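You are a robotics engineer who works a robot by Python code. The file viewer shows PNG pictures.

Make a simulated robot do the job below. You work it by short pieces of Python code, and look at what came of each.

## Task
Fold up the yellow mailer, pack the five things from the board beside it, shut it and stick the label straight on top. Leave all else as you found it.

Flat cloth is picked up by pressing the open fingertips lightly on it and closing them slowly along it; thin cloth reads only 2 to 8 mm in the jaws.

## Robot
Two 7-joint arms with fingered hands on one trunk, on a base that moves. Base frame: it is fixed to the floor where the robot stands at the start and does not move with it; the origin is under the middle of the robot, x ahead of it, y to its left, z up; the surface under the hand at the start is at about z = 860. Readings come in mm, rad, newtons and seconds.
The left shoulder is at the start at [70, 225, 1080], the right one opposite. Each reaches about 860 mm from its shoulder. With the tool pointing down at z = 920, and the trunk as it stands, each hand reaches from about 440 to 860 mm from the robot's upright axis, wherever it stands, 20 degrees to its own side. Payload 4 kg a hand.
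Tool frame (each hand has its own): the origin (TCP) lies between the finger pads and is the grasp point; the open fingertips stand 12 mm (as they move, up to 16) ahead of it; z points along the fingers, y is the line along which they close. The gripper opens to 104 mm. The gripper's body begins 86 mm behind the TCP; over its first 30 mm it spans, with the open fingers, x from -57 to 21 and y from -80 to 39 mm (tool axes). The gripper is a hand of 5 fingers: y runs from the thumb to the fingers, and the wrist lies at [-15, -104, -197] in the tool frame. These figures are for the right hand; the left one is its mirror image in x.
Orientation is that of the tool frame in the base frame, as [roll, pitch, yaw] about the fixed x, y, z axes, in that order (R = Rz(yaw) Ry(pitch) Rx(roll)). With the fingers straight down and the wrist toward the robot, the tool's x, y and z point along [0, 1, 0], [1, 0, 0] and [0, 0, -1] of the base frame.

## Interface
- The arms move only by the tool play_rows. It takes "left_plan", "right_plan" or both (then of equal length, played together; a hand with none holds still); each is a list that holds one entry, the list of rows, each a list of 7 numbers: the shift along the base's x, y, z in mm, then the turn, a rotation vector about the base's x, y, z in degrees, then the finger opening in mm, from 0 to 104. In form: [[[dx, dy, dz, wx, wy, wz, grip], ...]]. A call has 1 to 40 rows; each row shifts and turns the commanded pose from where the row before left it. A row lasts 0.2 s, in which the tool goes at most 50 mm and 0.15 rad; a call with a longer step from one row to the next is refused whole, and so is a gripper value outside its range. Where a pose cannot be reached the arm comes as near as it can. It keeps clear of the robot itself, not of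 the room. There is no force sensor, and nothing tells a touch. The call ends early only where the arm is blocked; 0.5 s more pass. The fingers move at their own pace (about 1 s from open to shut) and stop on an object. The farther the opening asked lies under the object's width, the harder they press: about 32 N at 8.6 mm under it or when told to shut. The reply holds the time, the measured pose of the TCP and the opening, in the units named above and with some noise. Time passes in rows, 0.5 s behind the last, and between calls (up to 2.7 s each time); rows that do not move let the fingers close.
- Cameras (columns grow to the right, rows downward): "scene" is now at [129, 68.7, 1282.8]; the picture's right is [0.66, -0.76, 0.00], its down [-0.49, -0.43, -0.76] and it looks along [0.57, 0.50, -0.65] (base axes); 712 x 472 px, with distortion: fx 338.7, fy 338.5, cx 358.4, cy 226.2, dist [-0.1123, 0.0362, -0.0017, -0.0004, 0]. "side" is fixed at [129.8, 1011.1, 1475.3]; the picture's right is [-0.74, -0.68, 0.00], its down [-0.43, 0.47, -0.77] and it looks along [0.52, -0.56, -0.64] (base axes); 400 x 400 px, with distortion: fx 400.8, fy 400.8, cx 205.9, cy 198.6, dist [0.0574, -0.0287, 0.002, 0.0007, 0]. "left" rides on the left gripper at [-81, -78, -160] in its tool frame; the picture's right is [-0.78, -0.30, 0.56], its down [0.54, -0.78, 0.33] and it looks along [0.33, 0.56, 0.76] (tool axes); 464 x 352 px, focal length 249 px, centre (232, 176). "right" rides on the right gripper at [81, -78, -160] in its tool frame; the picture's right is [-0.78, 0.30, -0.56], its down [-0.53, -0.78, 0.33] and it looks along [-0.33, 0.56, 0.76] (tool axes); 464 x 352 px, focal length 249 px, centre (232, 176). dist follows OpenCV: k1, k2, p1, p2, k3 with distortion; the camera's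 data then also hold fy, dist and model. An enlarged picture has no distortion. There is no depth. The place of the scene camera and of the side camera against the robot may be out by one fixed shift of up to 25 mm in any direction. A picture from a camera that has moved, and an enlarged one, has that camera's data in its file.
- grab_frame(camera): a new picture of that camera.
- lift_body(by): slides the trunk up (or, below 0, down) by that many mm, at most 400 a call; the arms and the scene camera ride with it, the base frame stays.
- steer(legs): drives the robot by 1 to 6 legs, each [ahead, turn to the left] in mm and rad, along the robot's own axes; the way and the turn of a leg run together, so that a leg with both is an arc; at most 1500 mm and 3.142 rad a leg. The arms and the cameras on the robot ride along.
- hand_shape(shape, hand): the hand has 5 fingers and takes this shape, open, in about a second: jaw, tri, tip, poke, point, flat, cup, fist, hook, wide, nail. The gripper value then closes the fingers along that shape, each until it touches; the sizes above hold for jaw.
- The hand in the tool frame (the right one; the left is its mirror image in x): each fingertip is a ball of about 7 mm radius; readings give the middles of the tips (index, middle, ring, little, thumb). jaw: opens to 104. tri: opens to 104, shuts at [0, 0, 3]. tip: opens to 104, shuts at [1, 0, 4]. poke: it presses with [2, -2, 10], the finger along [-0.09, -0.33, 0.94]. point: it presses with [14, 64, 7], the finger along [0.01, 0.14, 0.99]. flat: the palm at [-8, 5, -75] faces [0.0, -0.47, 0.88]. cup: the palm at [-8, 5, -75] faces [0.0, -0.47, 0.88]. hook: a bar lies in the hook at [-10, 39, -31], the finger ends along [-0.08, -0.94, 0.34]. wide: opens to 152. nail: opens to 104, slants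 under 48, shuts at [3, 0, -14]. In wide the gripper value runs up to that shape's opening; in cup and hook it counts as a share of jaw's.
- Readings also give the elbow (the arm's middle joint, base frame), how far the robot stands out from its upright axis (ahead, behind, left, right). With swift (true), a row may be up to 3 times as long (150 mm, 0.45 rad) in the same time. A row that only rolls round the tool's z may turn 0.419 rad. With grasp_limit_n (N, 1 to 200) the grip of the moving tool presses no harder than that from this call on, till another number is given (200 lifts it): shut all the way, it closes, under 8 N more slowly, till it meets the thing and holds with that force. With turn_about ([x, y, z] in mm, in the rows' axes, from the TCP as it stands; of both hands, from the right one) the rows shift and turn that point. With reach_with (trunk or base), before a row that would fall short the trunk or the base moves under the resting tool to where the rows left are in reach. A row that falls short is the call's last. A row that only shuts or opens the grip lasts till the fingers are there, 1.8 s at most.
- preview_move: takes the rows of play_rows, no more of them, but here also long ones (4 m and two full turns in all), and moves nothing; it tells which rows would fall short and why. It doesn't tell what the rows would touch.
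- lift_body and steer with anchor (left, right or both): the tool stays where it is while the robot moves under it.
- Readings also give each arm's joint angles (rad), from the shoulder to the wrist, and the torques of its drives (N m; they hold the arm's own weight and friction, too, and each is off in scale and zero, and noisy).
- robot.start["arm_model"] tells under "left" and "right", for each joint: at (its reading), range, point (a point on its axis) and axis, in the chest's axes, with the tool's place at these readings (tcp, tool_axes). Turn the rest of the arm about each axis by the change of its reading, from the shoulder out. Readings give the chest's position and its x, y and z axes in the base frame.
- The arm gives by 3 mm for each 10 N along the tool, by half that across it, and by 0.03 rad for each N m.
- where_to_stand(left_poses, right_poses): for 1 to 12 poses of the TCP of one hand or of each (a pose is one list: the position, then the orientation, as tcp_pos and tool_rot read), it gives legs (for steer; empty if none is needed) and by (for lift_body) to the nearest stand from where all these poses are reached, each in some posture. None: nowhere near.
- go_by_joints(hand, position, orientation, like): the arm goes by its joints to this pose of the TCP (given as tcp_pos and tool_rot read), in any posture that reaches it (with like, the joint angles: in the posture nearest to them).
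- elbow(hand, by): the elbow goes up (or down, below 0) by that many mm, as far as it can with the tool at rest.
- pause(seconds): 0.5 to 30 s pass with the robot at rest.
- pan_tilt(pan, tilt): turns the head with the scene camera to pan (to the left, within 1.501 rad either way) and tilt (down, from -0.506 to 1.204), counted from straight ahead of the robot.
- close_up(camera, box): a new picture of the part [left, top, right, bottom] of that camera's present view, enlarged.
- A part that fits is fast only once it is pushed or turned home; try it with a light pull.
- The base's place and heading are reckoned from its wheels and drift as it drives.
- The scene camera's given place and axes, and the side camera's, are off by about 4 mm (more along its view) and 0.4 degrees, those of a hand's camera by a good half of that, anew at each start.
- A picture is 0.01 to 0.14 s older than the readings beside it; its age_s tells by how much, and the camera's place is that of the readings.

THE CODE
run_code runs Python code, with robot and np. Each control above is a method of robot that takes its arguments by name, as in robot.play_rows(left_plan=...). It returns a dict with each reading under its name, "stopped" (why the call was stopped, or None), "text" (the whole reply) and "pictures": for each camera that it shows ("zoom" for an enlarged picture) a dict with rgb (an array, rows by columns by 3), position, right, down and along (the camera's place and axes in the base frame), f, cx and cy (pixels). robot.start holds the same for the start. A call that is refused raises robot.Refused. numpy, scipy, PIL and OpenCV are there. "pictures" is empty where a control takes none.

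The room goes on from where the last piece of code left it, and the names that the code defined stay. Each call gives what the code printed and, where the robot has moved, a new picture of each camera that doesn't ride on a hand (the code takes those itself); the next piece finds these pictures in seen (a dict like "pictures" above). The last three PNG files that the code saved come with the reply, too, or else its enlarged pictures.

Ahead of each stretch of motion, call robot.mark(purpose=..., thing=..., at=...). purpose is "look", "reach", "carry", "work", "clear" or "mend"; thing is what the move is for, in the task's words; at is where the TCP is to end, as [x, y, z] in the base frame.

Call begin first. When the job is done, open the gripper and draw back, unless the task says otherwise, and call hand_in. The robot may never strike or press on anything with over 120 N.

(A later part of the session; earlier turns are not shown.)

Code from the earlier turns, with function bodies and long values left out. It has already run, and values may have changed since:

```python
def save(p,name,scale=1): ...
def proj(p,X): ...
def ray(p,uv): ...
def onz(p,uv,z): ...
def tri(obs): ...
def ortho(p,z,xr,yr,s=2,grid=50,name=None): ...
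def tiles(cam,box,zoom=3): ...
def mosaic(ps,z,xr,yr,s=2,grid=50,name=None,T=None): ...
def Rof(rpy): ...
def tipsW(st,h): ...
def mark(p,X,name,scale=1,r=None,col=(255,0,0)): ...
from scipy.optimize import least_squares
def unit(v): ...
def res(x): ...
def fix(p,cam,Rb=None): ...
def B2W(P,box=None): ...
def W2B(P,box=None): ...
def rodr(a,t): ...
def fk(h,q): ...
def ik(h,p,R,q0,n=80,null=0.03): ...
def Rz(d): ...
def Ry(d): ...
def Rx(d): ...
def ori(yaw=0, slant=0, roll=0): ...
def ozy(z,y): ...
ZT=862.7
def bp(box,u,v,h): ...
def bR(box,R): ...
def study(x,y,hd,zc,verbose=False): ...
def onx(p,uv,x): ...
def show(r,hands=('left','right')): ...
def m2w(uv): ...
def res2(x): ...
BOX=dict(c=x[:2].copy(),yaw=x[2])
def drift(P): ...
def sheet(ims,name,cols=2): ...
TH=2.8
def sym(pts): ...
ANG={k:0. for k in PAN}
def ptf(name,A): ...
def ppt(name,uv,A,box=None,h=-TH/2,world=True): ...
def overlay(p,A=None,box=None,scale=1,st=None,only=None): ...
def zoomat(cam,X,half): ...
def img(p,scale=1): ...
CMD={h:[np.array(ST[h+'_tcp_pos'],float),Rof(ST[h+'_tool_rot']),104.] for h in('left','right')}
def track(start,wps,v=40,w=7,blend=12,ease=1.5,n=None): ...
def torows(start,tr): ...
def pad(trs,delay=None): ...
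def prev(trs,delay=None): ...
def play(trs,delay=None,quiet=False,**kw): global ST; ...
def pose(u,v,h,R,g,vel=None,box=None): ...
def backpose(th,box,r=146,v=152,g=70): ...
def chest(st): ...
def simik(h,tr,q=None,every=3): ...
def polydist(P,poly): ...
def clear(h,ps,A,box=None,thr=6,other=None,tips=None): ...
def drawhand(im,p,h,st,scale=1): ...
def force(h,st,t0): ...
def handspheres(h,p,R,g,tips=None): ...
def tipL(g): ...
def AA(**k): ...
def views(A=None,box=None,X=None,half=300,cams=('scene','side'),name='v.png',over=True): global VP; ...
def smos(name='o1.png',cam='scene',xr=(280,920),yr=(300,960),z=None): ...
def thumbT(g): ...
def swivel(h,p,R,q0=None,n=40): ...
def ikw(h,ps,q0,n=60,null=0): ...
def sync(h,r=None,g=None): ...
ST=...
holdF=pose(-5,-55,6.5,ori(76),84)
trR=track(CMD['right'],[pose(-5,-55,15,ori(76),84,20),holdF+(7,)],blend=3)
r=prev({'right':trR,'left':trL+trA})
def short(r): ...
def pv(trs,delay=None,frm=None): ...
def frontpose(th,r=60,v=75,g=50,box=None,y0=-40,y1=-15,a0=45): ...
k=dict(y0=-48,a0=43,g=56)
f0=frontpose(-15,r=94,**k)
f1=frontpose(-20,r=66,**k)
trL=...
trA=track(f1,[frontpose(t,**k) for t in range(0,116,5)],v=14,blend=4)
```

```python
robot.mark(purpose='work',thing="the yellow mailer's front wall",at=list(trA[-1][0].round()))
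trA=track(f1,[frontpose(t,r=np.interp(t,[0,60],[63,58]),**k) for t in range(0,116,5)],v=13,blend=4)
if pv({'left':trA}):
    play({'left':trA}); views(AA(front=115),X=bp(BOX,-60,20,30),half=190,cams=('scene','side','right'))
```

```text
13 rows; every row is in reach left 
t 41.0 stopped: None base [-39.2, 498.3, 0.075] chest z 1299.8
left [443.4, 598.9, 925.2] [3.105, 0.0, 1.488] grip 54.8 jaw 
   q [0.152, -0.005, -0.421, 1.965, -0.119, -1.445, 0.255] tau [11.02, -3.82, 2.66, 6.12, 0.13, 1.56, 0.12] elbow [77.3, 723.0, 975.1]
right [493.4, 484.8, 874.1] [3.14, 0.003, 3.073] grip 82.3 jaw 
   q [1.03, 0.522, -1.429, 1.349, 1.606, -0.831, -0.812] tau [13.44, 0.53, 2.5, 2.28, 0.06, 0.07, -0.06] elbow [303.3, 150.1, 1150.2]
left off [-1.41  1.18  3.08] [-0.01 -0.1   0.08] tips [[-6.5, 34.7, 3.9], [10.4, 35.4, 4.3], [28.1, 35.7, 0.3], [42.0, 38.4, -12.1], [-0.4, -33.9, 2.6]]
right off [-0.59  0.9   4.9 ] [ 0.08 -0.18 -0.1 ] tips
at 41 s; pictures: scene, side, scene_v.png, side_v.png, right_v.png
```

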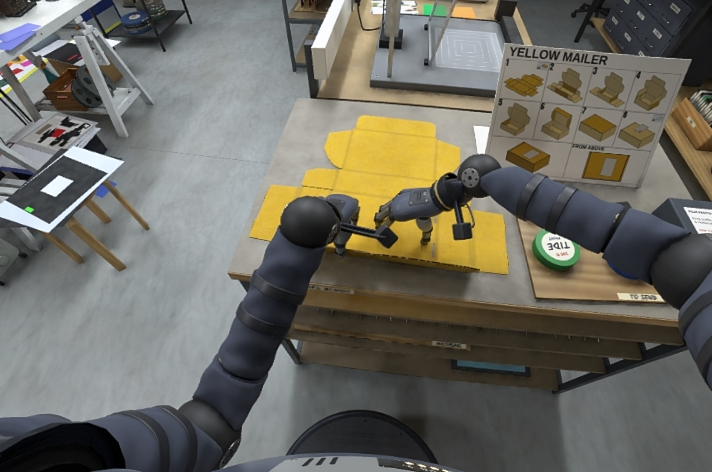

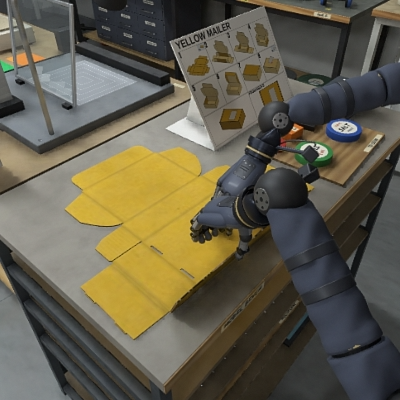

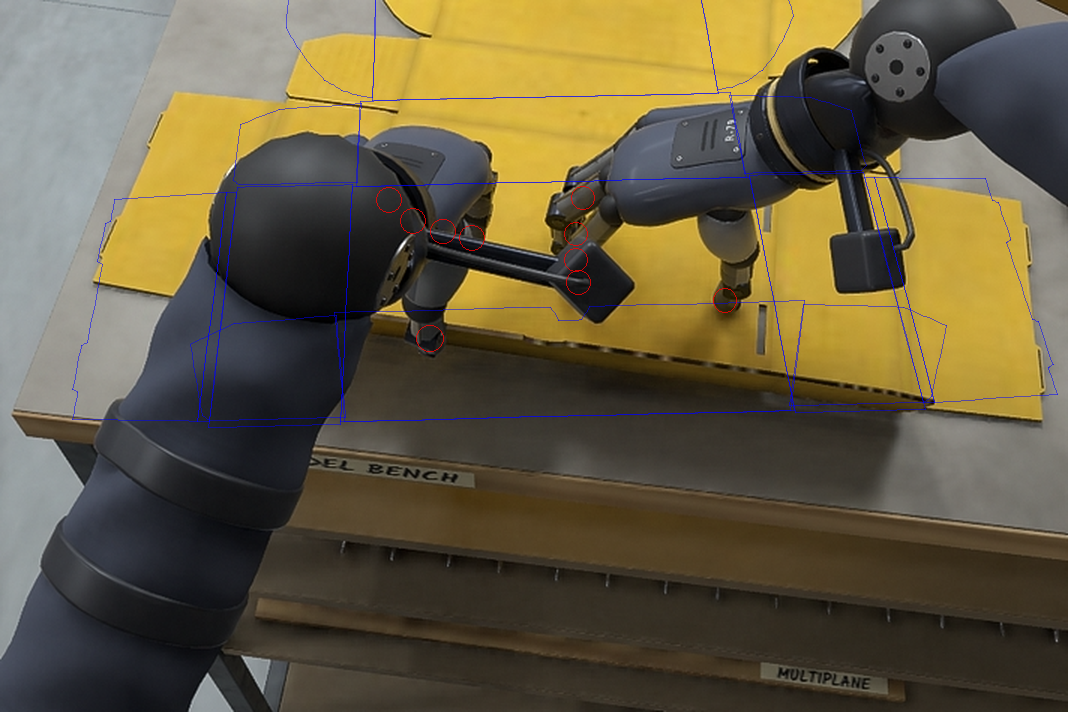

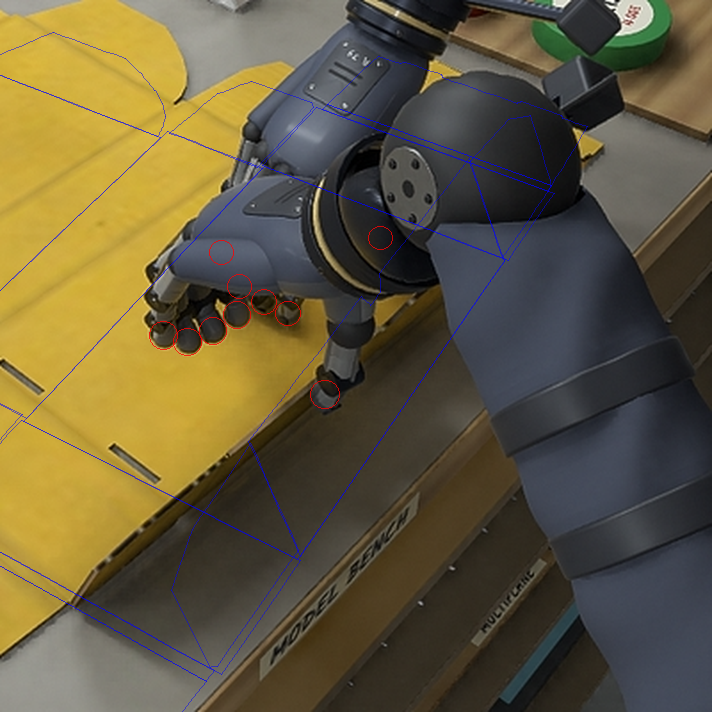

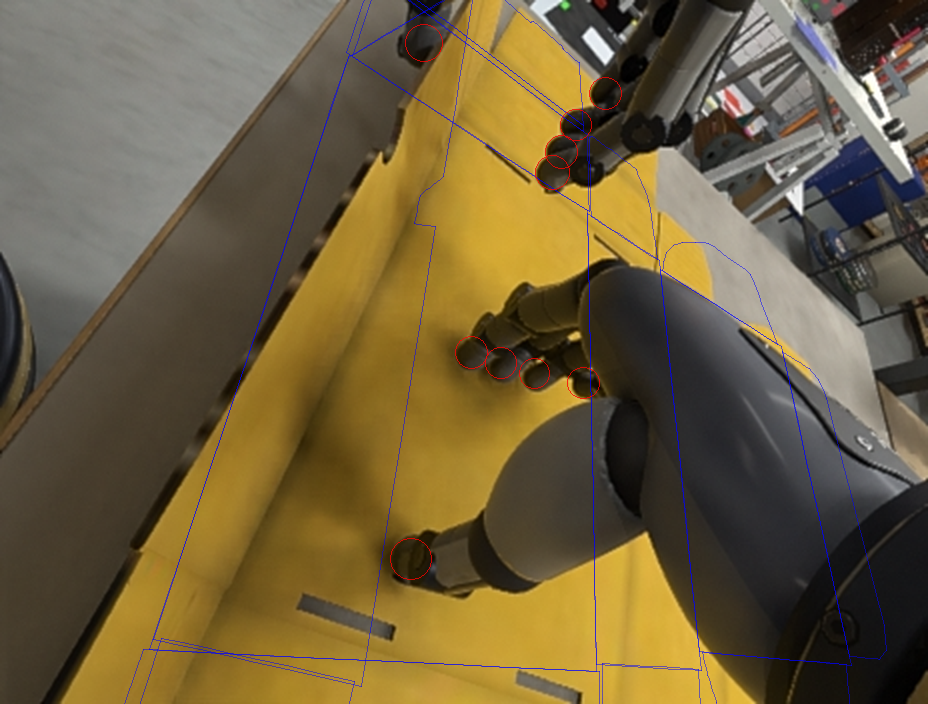

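```python
def fit(picks,free,A=None,box=None,vp=None,boxfree=True,verbose=True):
    A=dict(A or ANG);box=dict(box or BOX);vp=vp or VP
    def un(x):
        a=dict(A); 
        for i,k in enumerate(free):
            for kk in k.split('+'): a[kk]=x[3+i]
        return a,(dict(c=x[:2],yaw=np.radians(x[2])) if boxfree else box)
    x0=np.r_[box['c'],np.degrees(box['yaw']),[A[k.split('+')[0]] for k in free]]
    def res(x):
        a,b=un(x);r=[]
        for pk in picks:
            c,px,pn,uv=pk[:4];p,sc=vp[c];X=ppt(pn,uv,a,b,h=pk[4] if len(pk)>4 else -TH/2)
            r+=list((proj(p,X)[0]-np.array(px)/sc)*np.dot(X-p['position'],p['along'])/p['f'])
        return np.r_[r,(x-x0)*0.004]
    s=least_squares(res,x0,loss='soft_l1',f_scale=1.5);a,b=un(s.x)
    if verbose: print('box',b['c'],np.degrees(b['yaw']).round(2),{k:round(float(a[k.split('+')[0]]),1) for k in free},'res mm',np.linalg.norm(s.fun[:2*len(picks)].reshape(-1,2),axis=1))
    return a,b
def redraw(A=None,box=None,cams=None):
    for c in cams or VP: overlay(VP[c][0],A,box,VP[c][1],ST).save(c+'_v.png')
ANG,BOX=fit([('scene',(175,93),'inL',(78.4,280),0),('scene',(94,282),'inL',(-78.4,280),0),('scene',(1041,420),'inR',(-78.4,-280),0),('scene',(1021,200),'inR',(78.4,-280),0),('scene',(762,329),'floor',(-44.6,-122.2),0),
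('scene',(523,339),'front',(-157.6,10.5)),('right',(137,549),'front',(-157.6,-126)),('right',(380,150),'front',(-157.6,-10.5)),('right',(346,617),'floor',(-44.6,-122.2),0),('right',(549,686),'floor',(44.6,-122.2),0),('side',(134,463),'floor',(-44.6,122.2),0),('side',(20,377),'floor',(44.6,122.2),0)],['front'],AA(front=70))
redraw(); print(W2B(tipsW(ST,'left'))-[0,0,ZT]); print(W2B(tipsW(ST,'right'))-[0,0,ZT])
```

```text
box [526.4  539.18] -1.11 {'front': 67.1} res mm [0.58 1.08 0.36 1.13 0.59 1.15 0.59 0.79 1.13 1.27 0.47 0.45]
[[ -49.81   49.41   59.87]
 [ -48.03   66.23   59.5 ]
 [ -46.75   83.88   63.51]
 [ -43.63   97.61   76.  ]
 [-117.89   59.84   58.66]]
[[-34.31 -11.83   6.56]
 [-18.93  -8.49   7.71]
 [ -2.19  -5.81  11.26]
 [ 13.72  -7.22  26.91]
 [-32.81 -99.41   6.83]]
at 41 s; pictures: scene_v.png, side_v.png, right_v.png
```

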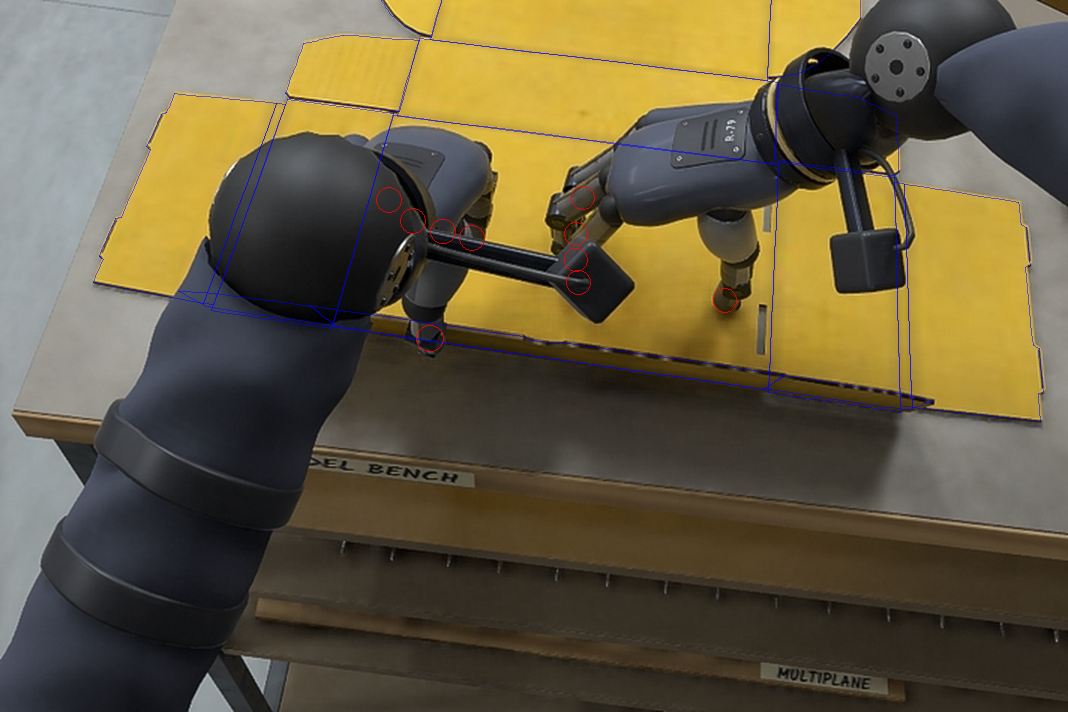

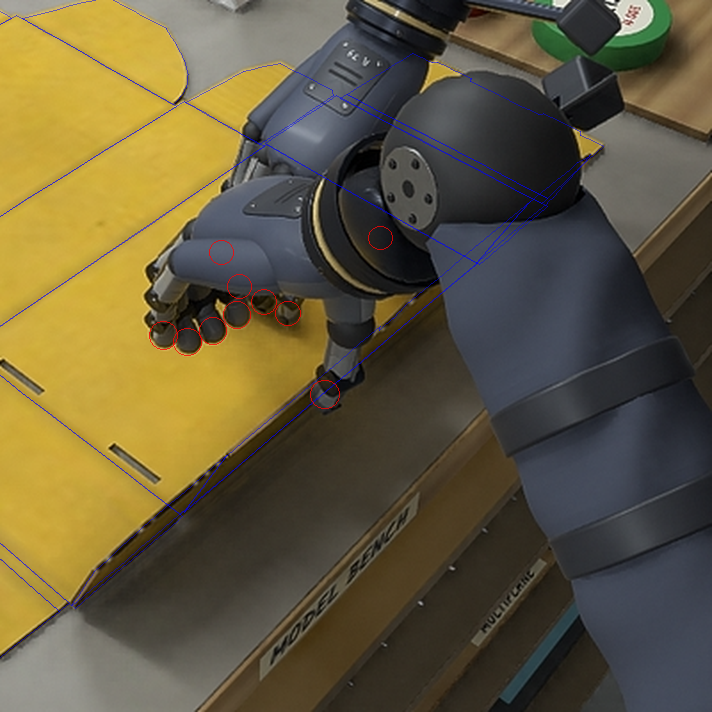

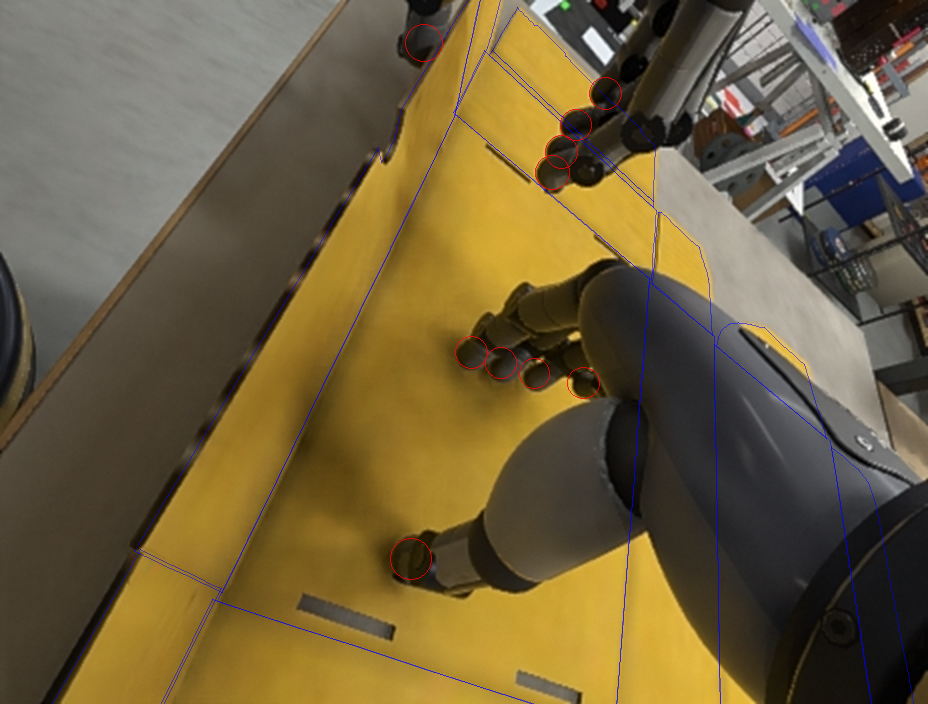

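```python
def frontpose2(th,r=60,v=76,g=50):
    t=np.radians(th); al=np.interp(th,[30,90,140],[22,4,-6]); yw=np.interp(th,[30,100],[-12,0])
    R=ori(yw,al); tip=np.array([-84.3-r*np.cos(t)-9*np.sin(t),v,-1.4+r*np.sin(t)-9*np.cos(t)])
    return pose(*(tip-R@thumbT(g)),R,g)
holdF=pose(14,-32,2.5,ori(88),104)
trL=track(CMD['left'],[frontpose2(50,r=62,v=68),frontpose2(32,r=66)],v=16,blend=4,ease=1)
cR=W2B(CMD['right'][0])-[0,0,ZT]
trR=track(CMD['right'],[pose(cR[0],cR[1],20,ori(87),88,12),pose(14,-32,22,ori(88),104,25),pose(14,-32,12,ori(88),104,15),holdF+(7,)],blend=3,ease=1)
for t in range(30,141,10): print(t,clear('left',frontpose2(t),AA(front=t),other=holdF,thr=5),'| R:',[s for s in clear('right',holdF,AA(front=t),thr=5).split() if not s.startswith(('floor','TABLE'))])
tl0=np.array(ST['left_joint torques'])
if pv({'right':trR,'left':trL+track(trL[-1],[frontpose2(t) for t in range(40,131,10)],v=14)}):
    robot.mark(purpose='mend',thing="the yellow mailer's front wall",at=list(holdF[0].round()))
    play({'left':trL,'right':trR},delay={'right':3}); views(AA(front=45),X=bp(BOX,-60,20,30),half=190,cams=('scene','side','right'))
```

```text
30 front/thumbtip:-5.1 front/thumb:1.4 | R: []
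40 front/thumbtip:-3.2 front/thumb:2.6 | R: []
50 front/thumbtip:-1.3 front/thumb:4.1 | R: []
60 front/thumbtip:0.1 | R: []
70 front/thumbtip:0.1 | R: []
80 front/thumbtip:0.1 | R: []
90 front/thumbtip:0.1 | R: []
100 front/thumbtip:0.1 | R: []
110 front/thumbtip:0.1 | R: []
120 front/thumbtip:0.1 | R: []
130 front/thumbtip:0.1 | R: []
140 front/thumbtip:0.1 | R: []
15 rows; every row is in reach left 
t 44.3 stopped: None base [-39.2, 498.3, 0.075] chest z 1299.4
left [411.7, 612.3, 904.4] [2.763, -0.004, 1.344] grip 50.7 jaw 
   q [-0.086, 0.305, -0.513, 2.091, -0.122, -0.887, 0.396] tau [6.17, 0.23, 3.99, 5.76, -0.26, 1.15, 0.03] elbow [-8.3, 820.1, 980.5]
right [538.4, 508.1, 872.4] [3.115, 0.006, 3.085] grip 98.5 jaw 
   q [1.052, 0.363, -1.379, 1.061, 1.714, -0.89, -1.005] tau [12.8, -0.15, 1.44, 0.96, -0.65, 0.16, -0.04] elbow [321.6, 200.8, 1143.6]
left off [0.01 0.85 0.74] [ 0.16 -0.34 -0.23] tips [[-6.4, 32.4, 4.0], [11.5, 31.7, 4.0], [27.9, 32.9, 0.0], [42.5, 34.4, -11.4], [-0.8, -32.8, 3.4]]
right off [-1.38  1.19  7.2 ] [ 1.5  -0.43 -0.13] tips [[5.8, 59.4, 3.3], [-10.4, 57.2, 3.5], [-28.3, 59.7, 0.5], [-42.7, 57.2, -19.4], [0.3, -59.5, 0.9]]
at 44 s; pictures: scene, side, scene_v.png, side_v.png, right_v.png
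```

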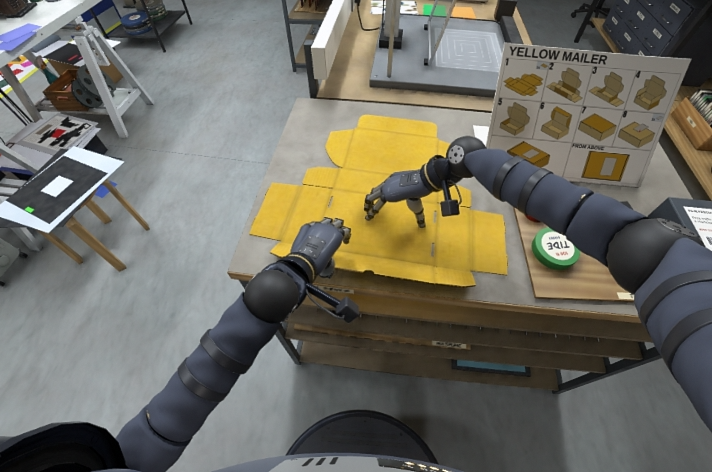

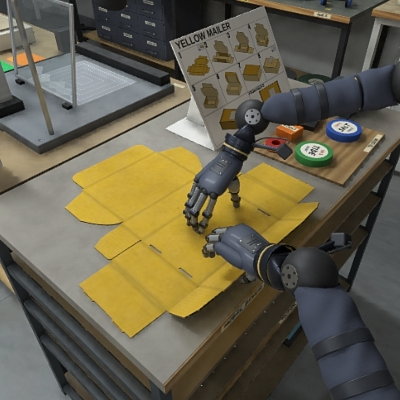

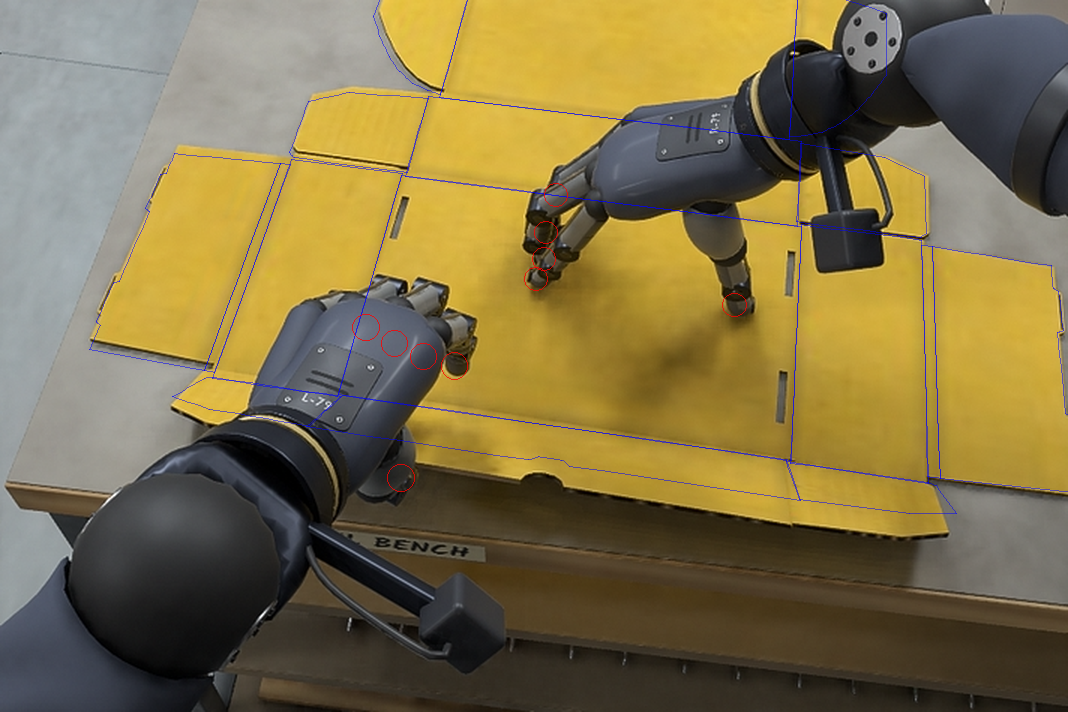

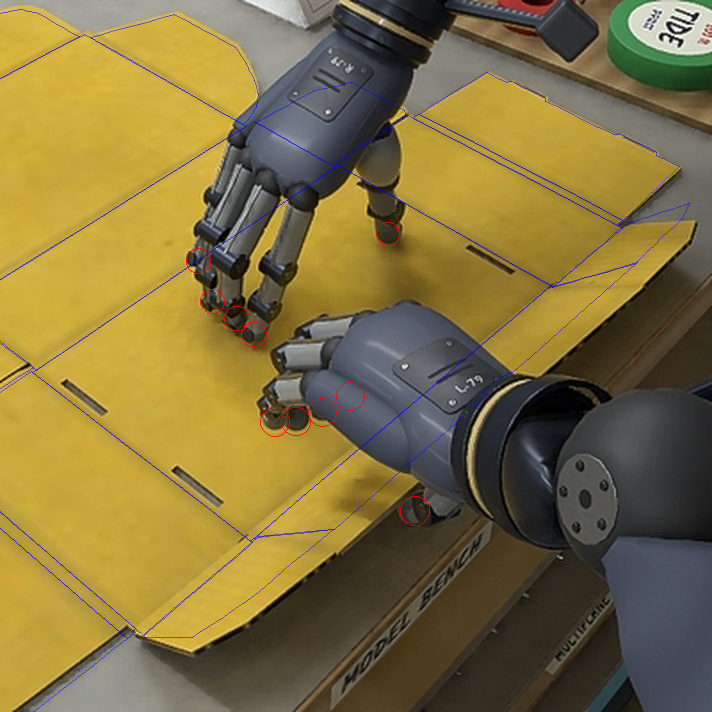

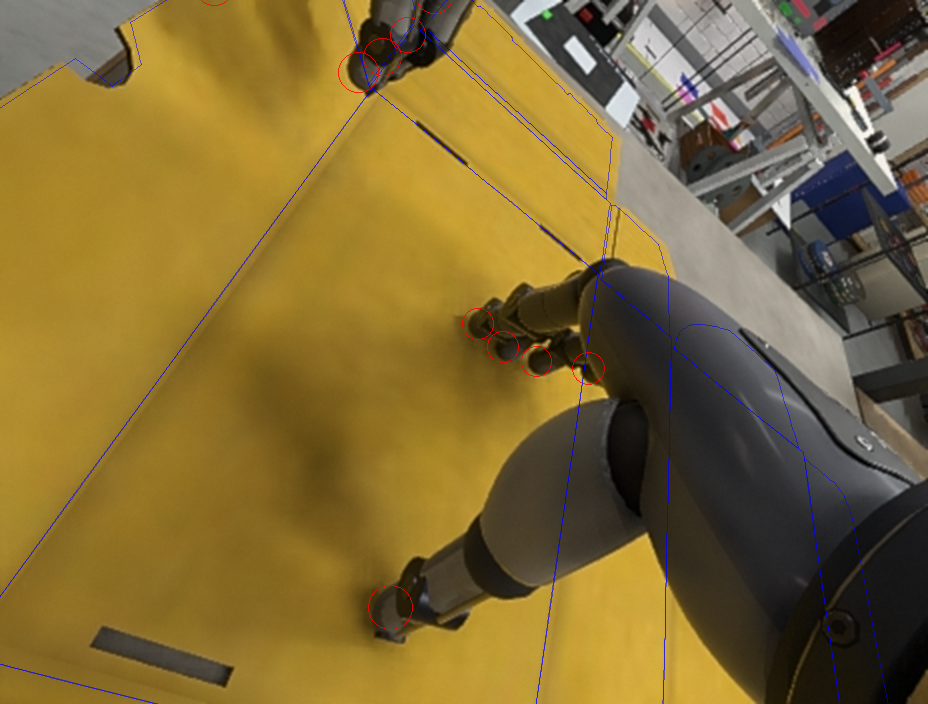

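```python
def ppt(name,uv,A,box=None,h=-TH/2,world=True):
    R,t=ptf(name,A); P=np.atleast_2d(np.array(uv,float)); P=np.c_[P,np.full(len(P),h)]@R.T+t
    if 'dz' in A: P=P@(Rx(A['roll'])@Ry(A['pitch'])).T+[0,0,A['dz']]
    if world: P=B2W(P+[0,0,ZT],box)
    return P if np.ndim(uv)>1 else P[0]
ANG.update(dz=0.,roll=0.,pitch=0.)
pk=[('scene',(176,146),'inL',(78.4,280),0),('scene',(91,341),'inL',(-78.4,280),0),('scene',(1052,266),'inR',(78.4,-280),0),('scene',(781,396),'floor',(-44.6,-122.2),0),('scene',(790,274),'floor',(44.6,-122.2),0),('scene',(399,217),'floor',(44.6,122.2),0),
('scene',(791,523),'front',(-157.6,-126)),('scene',(522,479),'front',(-157.6,10.5)),('scene',(562,486),'front',(-157.6,-10.5)),('scene',(172,405),'efL',(-139.4,205.4)),('scene',(948,533),'efR',(-139.4,-205.4)),
('side',(192,653),'efL',(-152,180)),('side',(696,221),'efR',(-139.4,-205.4)),('side',(693,242),'efR',(-152,-180)),('side',(84,397),'floor',(44.6,122.2),0),('side',(197,485),'floor',(-44.6,122.2),0),('side',(490,259),'floor',(-44.6,-122.2),0),('side',(487,73),'inR',(78.4,-280),0),('side',(680,167),'inR',(-78.4,-280),0),
('right',(161,657),'floor',(-44.6,-122.2),0),('right',(122,28),'front',(-157.6,10.5)),('right',(70,62),'front',(-157.6,-10.5))]
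a,b=fit(pk,['front','efL','efR','roll','pitch','dz','outL'],AA(front=33))
redraw(a,b); print(W2B(tipsW(ST,'left'),b)-[0,0,ZT]); print(clear('left',[np.array(ST['left_tcp_pos']),Rof(ST['left_tool_rot']),50],a,b))
```

```text
box [528.57 540.17] -1.96 {'front': 35.1, 'efL': -0.6, 'efR': -0.9, 'roll': -0.0, 'pitch': 0.0, 'dz': 0.3, 'outL': -0.6} res mm [ 1.39  0.93  0.5   0.44  0.94  0.4   0.49  1.1   0.92  1.34  0.77 27.94  0.74  2.38  0.64  1.    0.49  1.68  0.49  1.99  2.36  2.92]
[[ -89.5    55.74   49.93]
 [ -86.71   73.43   49.75]
 [ -83.93   89.58   53.97]
 [ -83.91  104.41   65.18]
 [-148.09   72.97   26.41]]
front/thumbtip:3.3
at 44 s; pictures: scene_v.png, side_v.png, right_v.png
```

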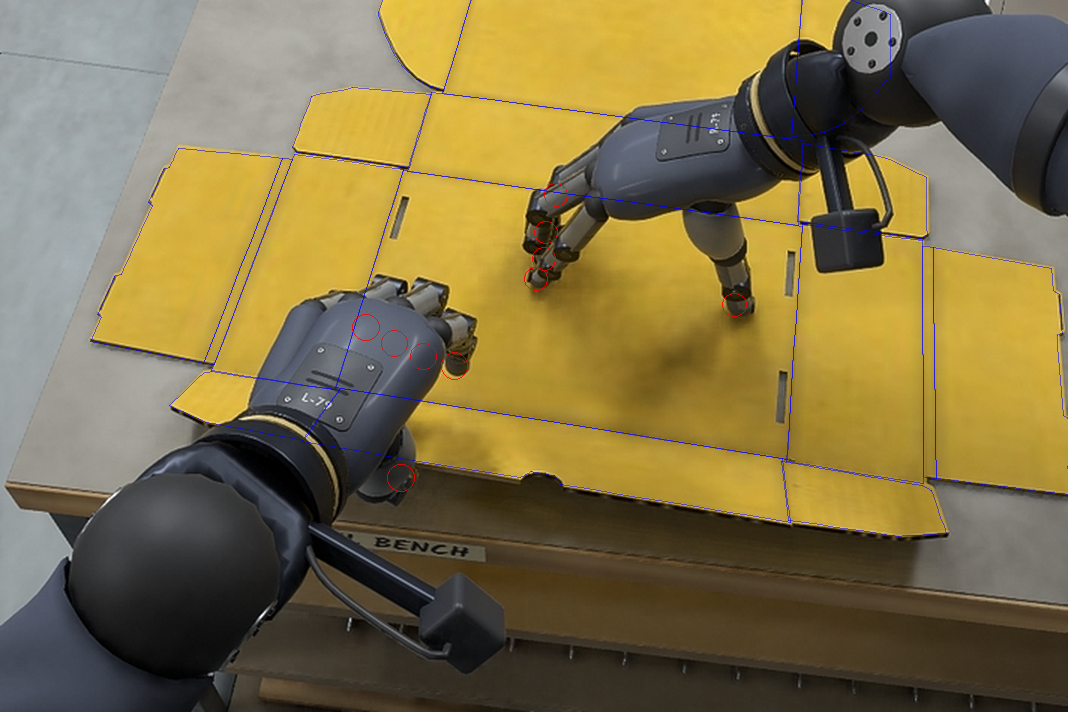

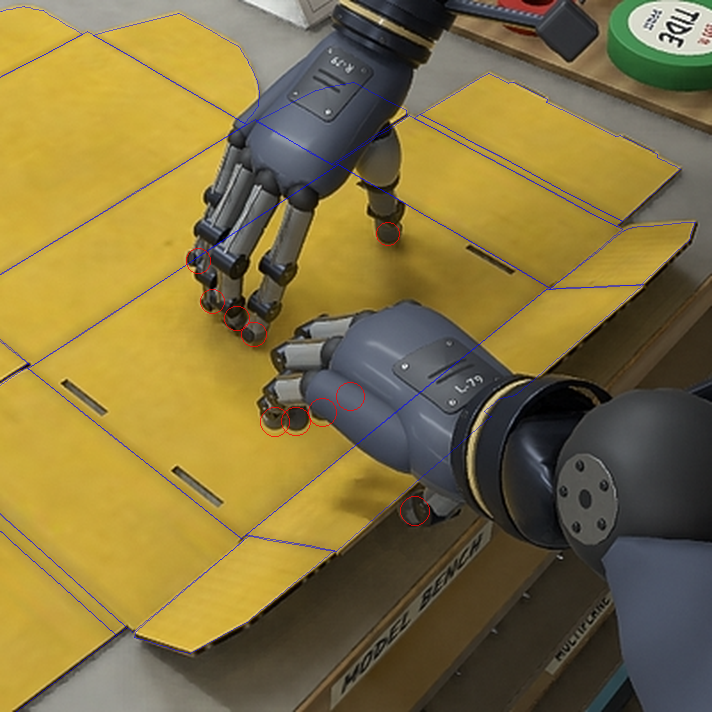

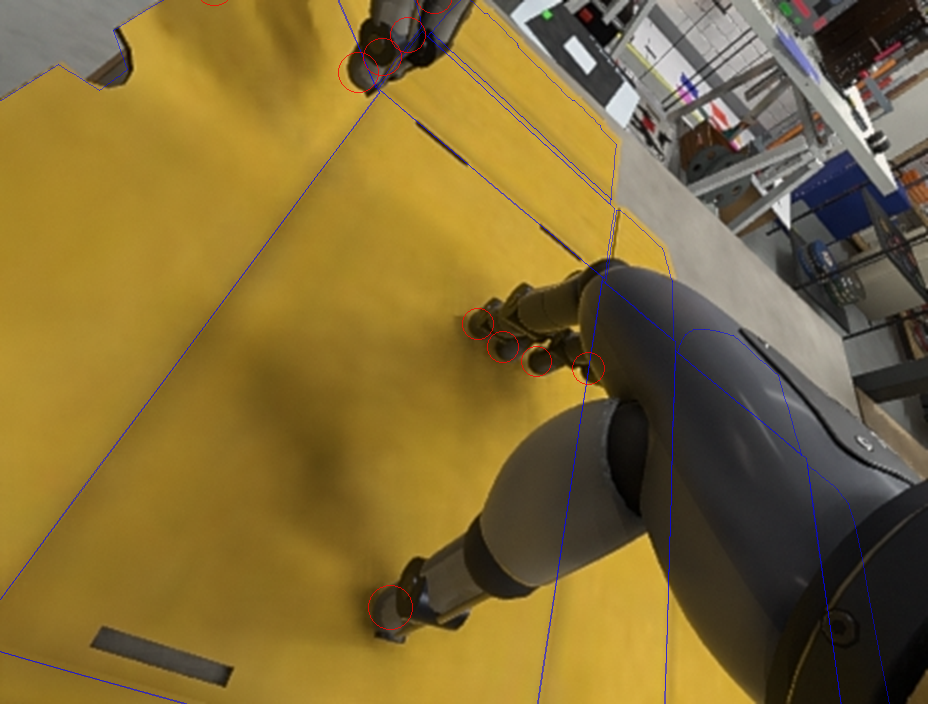

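```python
BOX=b; ANG.update(front=35)
trA=track(CMD['left'],[frontpose2(t,r=np.interp(t,[35,60],[63,60])) for t in list(range(40,121,5))+[123]],v=12,blend=4)
robot.mark(purpose='work',thing="the yellow mailer's front wall",at=list(trA[-1][0].round()))
print(clear('left',trA[-1],AA(front=123),other=CMD['right']))
if pv({'left':trA}):
    play({'left':trA}); views(AA(front=122),X=bp(BOX,-40,0,30),half=190,cams=('scene','side','right'))
```

```text
front/thumbtip:0.1
10 rows; every row is in reach left 
t 46.8 stopped: None base [-39.2, 498.3, 0.075] chest z 1299.0
left [503.8, 617.3, 920.7] [-3.096, -0.003, 1.531] grip 49.2 jaw 
   q [0.476, 0.204, -0.609, 1.707, 0.148, -1.456, 0.525] tau [15.39, -1.36, 6.64, 5.54, -0.57, 1.58, 0.12] elbow [165.7, 794.7, 1018.4]
right [541.1, 510.1, 873.1] [3.119, 0.007, 3.08] grip 96.2 jaw 
   q [1.054, 0.36, -1.382, 1.058, 1.705, -0.883, -0.993] tau [12.62, 1.27, 0.24, 1.12, -0.51, -1.33, -0.08] elbow [324.1, 204.0, 1147.5]
left off [-1.32  0.28  2.48] [ 0.17  0.01 -0.32] tips [[-6.4, 32.4, 4.0], [11.5, 31.7, 4.0], [27.9, 32.9, 0.0], [42.5, 34.4, -11.4], [0.2, -31.8, 3.3]]
right off [1.32 3.19 7.9 ] [ 1.27 -0.48 -0.41] tips
at 47 s; pictures: scene, side, scene_v.png, side_v.png, right_v.png
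```

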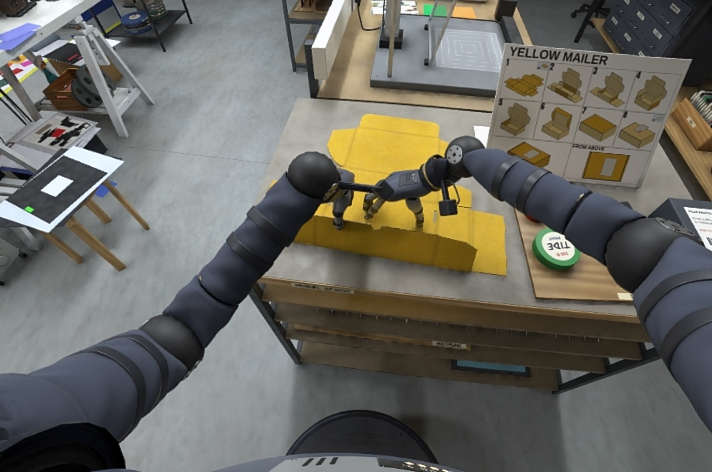

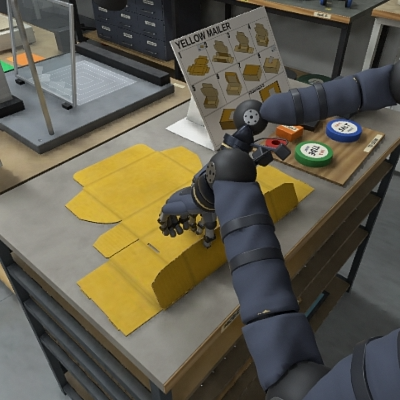

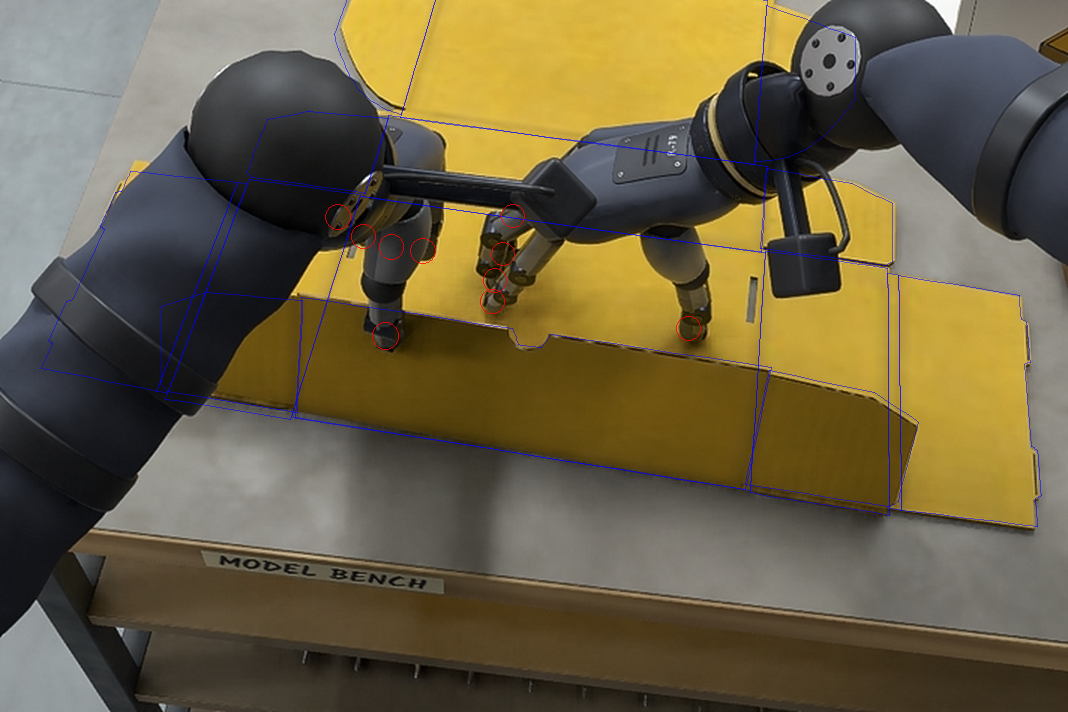

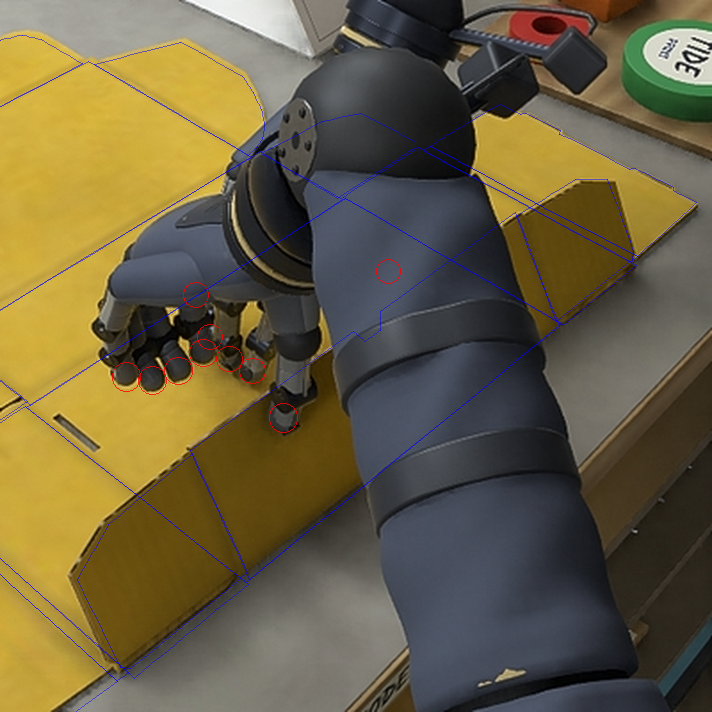

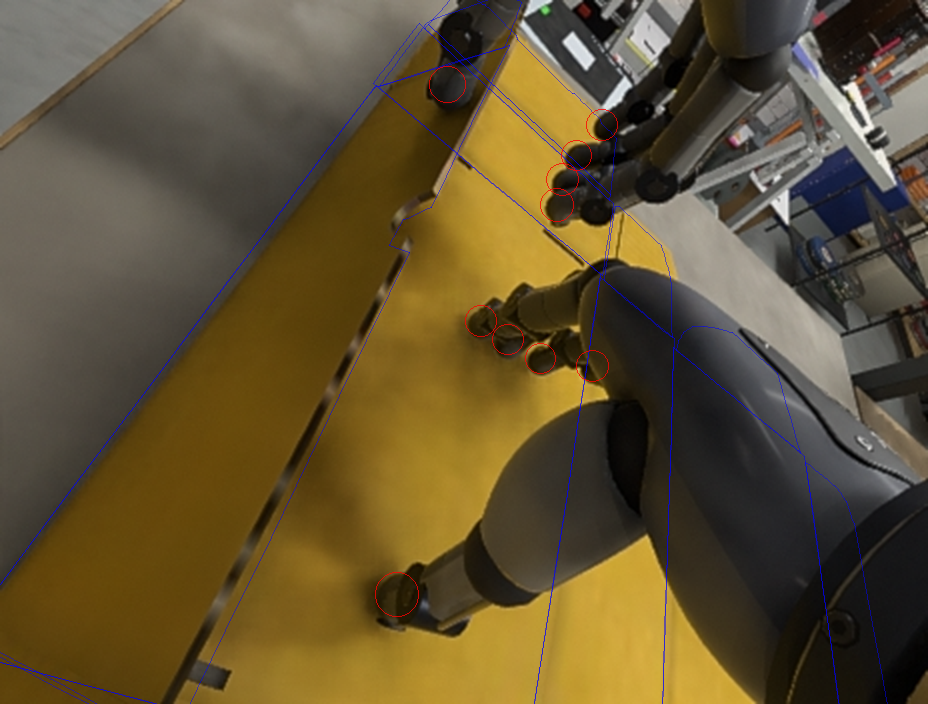

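```python
ANG,BOX=fit([('scene',(1035,526),'inR',(-78.4,-280),0),('scene',(1021,295),'inR',(78.4,-280),0),('scene',(134,162),'inL',(78.4,280),0),('scene',(752,299),'floor',(44.6,-122.2),0),('scene',(509,328),'front',(-157.6,10.5)),('scene',(550,335),'front',(-157.6,-10.5)),('scene',(917,427),'efR',(-139.4,-205.4)),('side',(76,433),'floor',(44.6,122.2),0),('side',(71,573),'efL',(-139.4,205.4)),('side',(185,39),'flR',(293.3,-181.4),0),('right',(436,194),'front',(-157.6,10.5)),('right',(405,246),'front',(-157.6,-10.5))],['front'],AA(front=120))
pinchF=pose(-84.3,72,50,ori(0,0),50)
robot.mark(purpose='reach',thing="the yellow mailer's front wall",at=list(pinchF[0].round()))
play({'left':track(CMD['left'],[pinchF],v=14,ease=1)}); views(AA(front=87),X=bp(BOX,-60,0,30),half=190,cams=('scene','side','right'))
```

```text
box [531.67 540.67] -2.8 {'front': 117.5} res mm [0.47 0.63 0.54 0.23 0.29 0.92 0.83 0.72 1.22 0.77 1.11 2.2 ]
t 49.0 stopped: None base [-39.2, 498.3, 0.075] chest z 1299.0
left [453.6, 618.2, 913.8] [3.14, 0.003, 1.517] grip 48.9 jaw 
   q [0.323, 0.272, -0.63, 1.913, 0.082, -1.447, 0.571] tau [10.91, -0.06, 5.17, 5.44, -0.2, 0.85, -0.01] elbow [117.6, 811.5, 999.2]
right [540.9, 511.4, 873.0] [3.119, 0.007, 3.086] grip 93.3 jaw 
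   q [1.054, 0.358, -1.381, 1.058, 1.709, -0.888, -0.998] tau [13.07, 2.99, 0.21, -0.09, -1.08, -1.02, 0.0] elbow [324.3, 203.2, 1147.6]
left off [2.61 1.5  1.1 ] [-0.18 -0.08 -0.28] tips [[-6.4, 32.4, 4.0], [11.5, 31.7, 4.0], [27.9, 32.9, 0.0], [42.5, 34.4, -11.4], [0.2, -31.8, 3.3]]
right off [1.12 4.49 7.8 ] [ 1.27 -0.47 -0.07] tips
at 50 s; pictures: scene, side, scene_v.png, side_v.png, right_v.png
```

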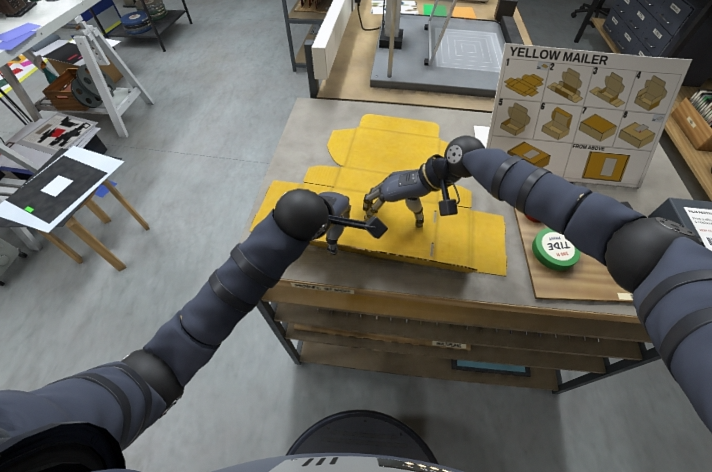

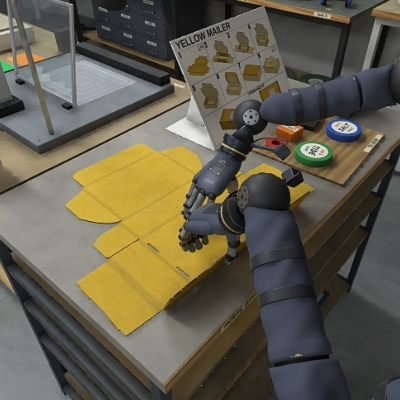

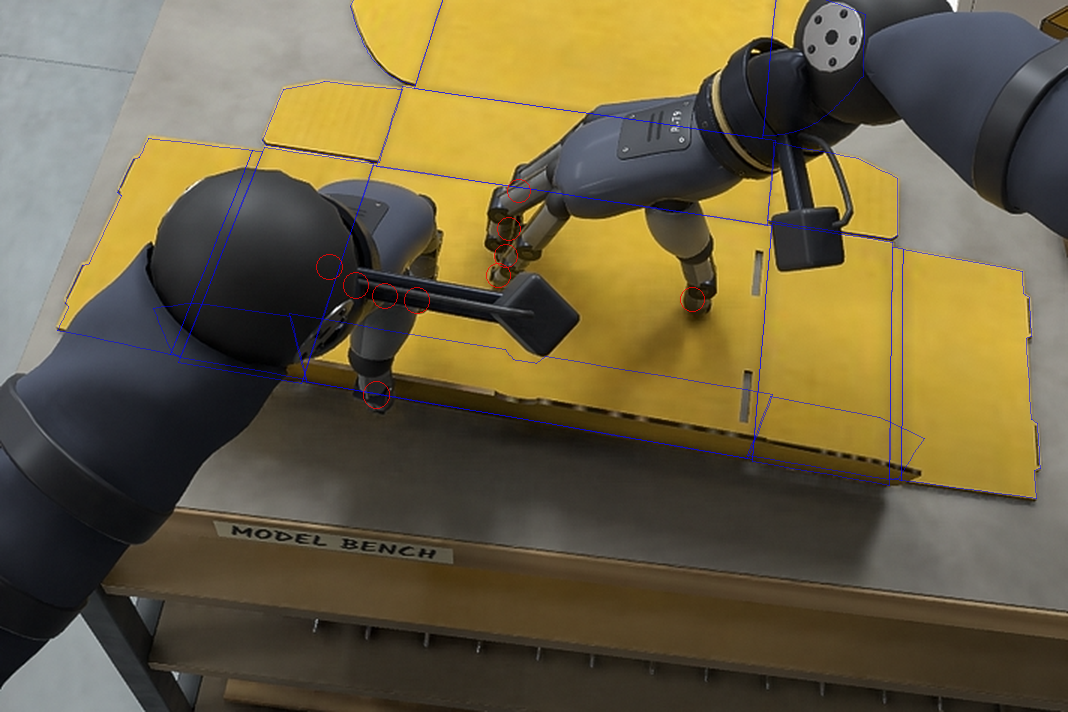

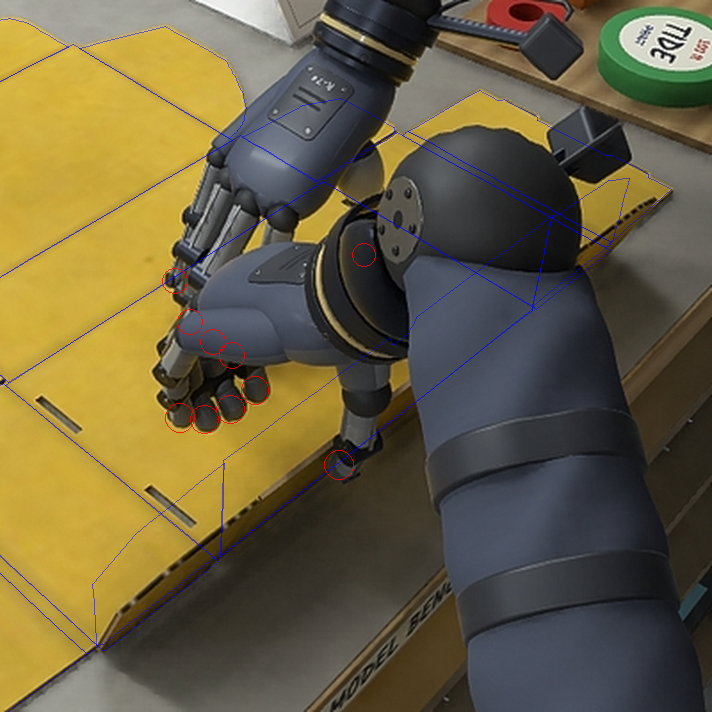

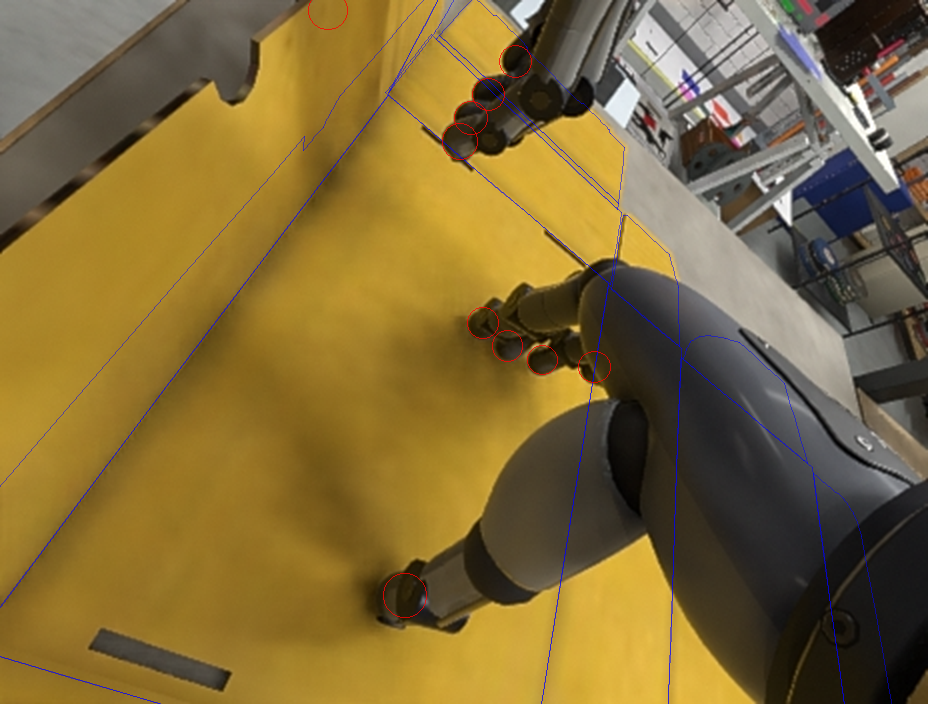

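```python
a,b=fit([('scene',(1034,497),'inR',(-78.4,-280),0),('scene',(1022,271),'inR',(78.4,-280),0),('scene',(148,138),'inL',(78.4,280),0),('scene',(757,273),'floor',(44.6,-122.2),0),('scene',(496,393),'front',(-157.6,10.5)),('scene',(538,399),'front',(-157.6,-10.5)),('side',(58,415),'floor',(44.6,122.2),0),('side',(170,506),'floor',(-44.6,122.2),0),('side',(657,199),'efR',(-139.4,-205.4)),('right',(255,41),'front',(-157.6,10.5)),('right',(211,81),'front',(-157.6,-10.5)),('right',(160,659),'floor',(-44.6,-122.2),0)],['front'],AA(front=70))
print(clear('left',[np.array(ST['left_tcp_pos']),Rof(ST['left_tool_rot']),50],a,b,tips=ST['left_fingertips'],thr=12)); print(ST['right_fingertips'])
z=zoomat('side',tipsW(ST,'left')[4],45);z2=zoomat('left',tipsW(ST,'left')[4],50)
sheet([overlay(z,a,b,1.7,ST),overlay(z2,a,b,1.7,ST)],'z1.png')
```

```text
box [531.24 541.39] -2.95 {'front': 68.2} res mm [1.38 0.06 0.94 0.29 0.72 1.5  0.52 0.56 1.68 0.81 0.14 2.09]
front/thumbtip:-1.2 front/thumb:1.5
[[5.8, 59.4, 3.3], [-10.6, 58.0, 5.0], [-28.3, 59.7, 0.5], [-42.7, 57.2, -19.4], [-0.1, -55.9, 0.6]]
at 52 s; pictures: z1.png
```

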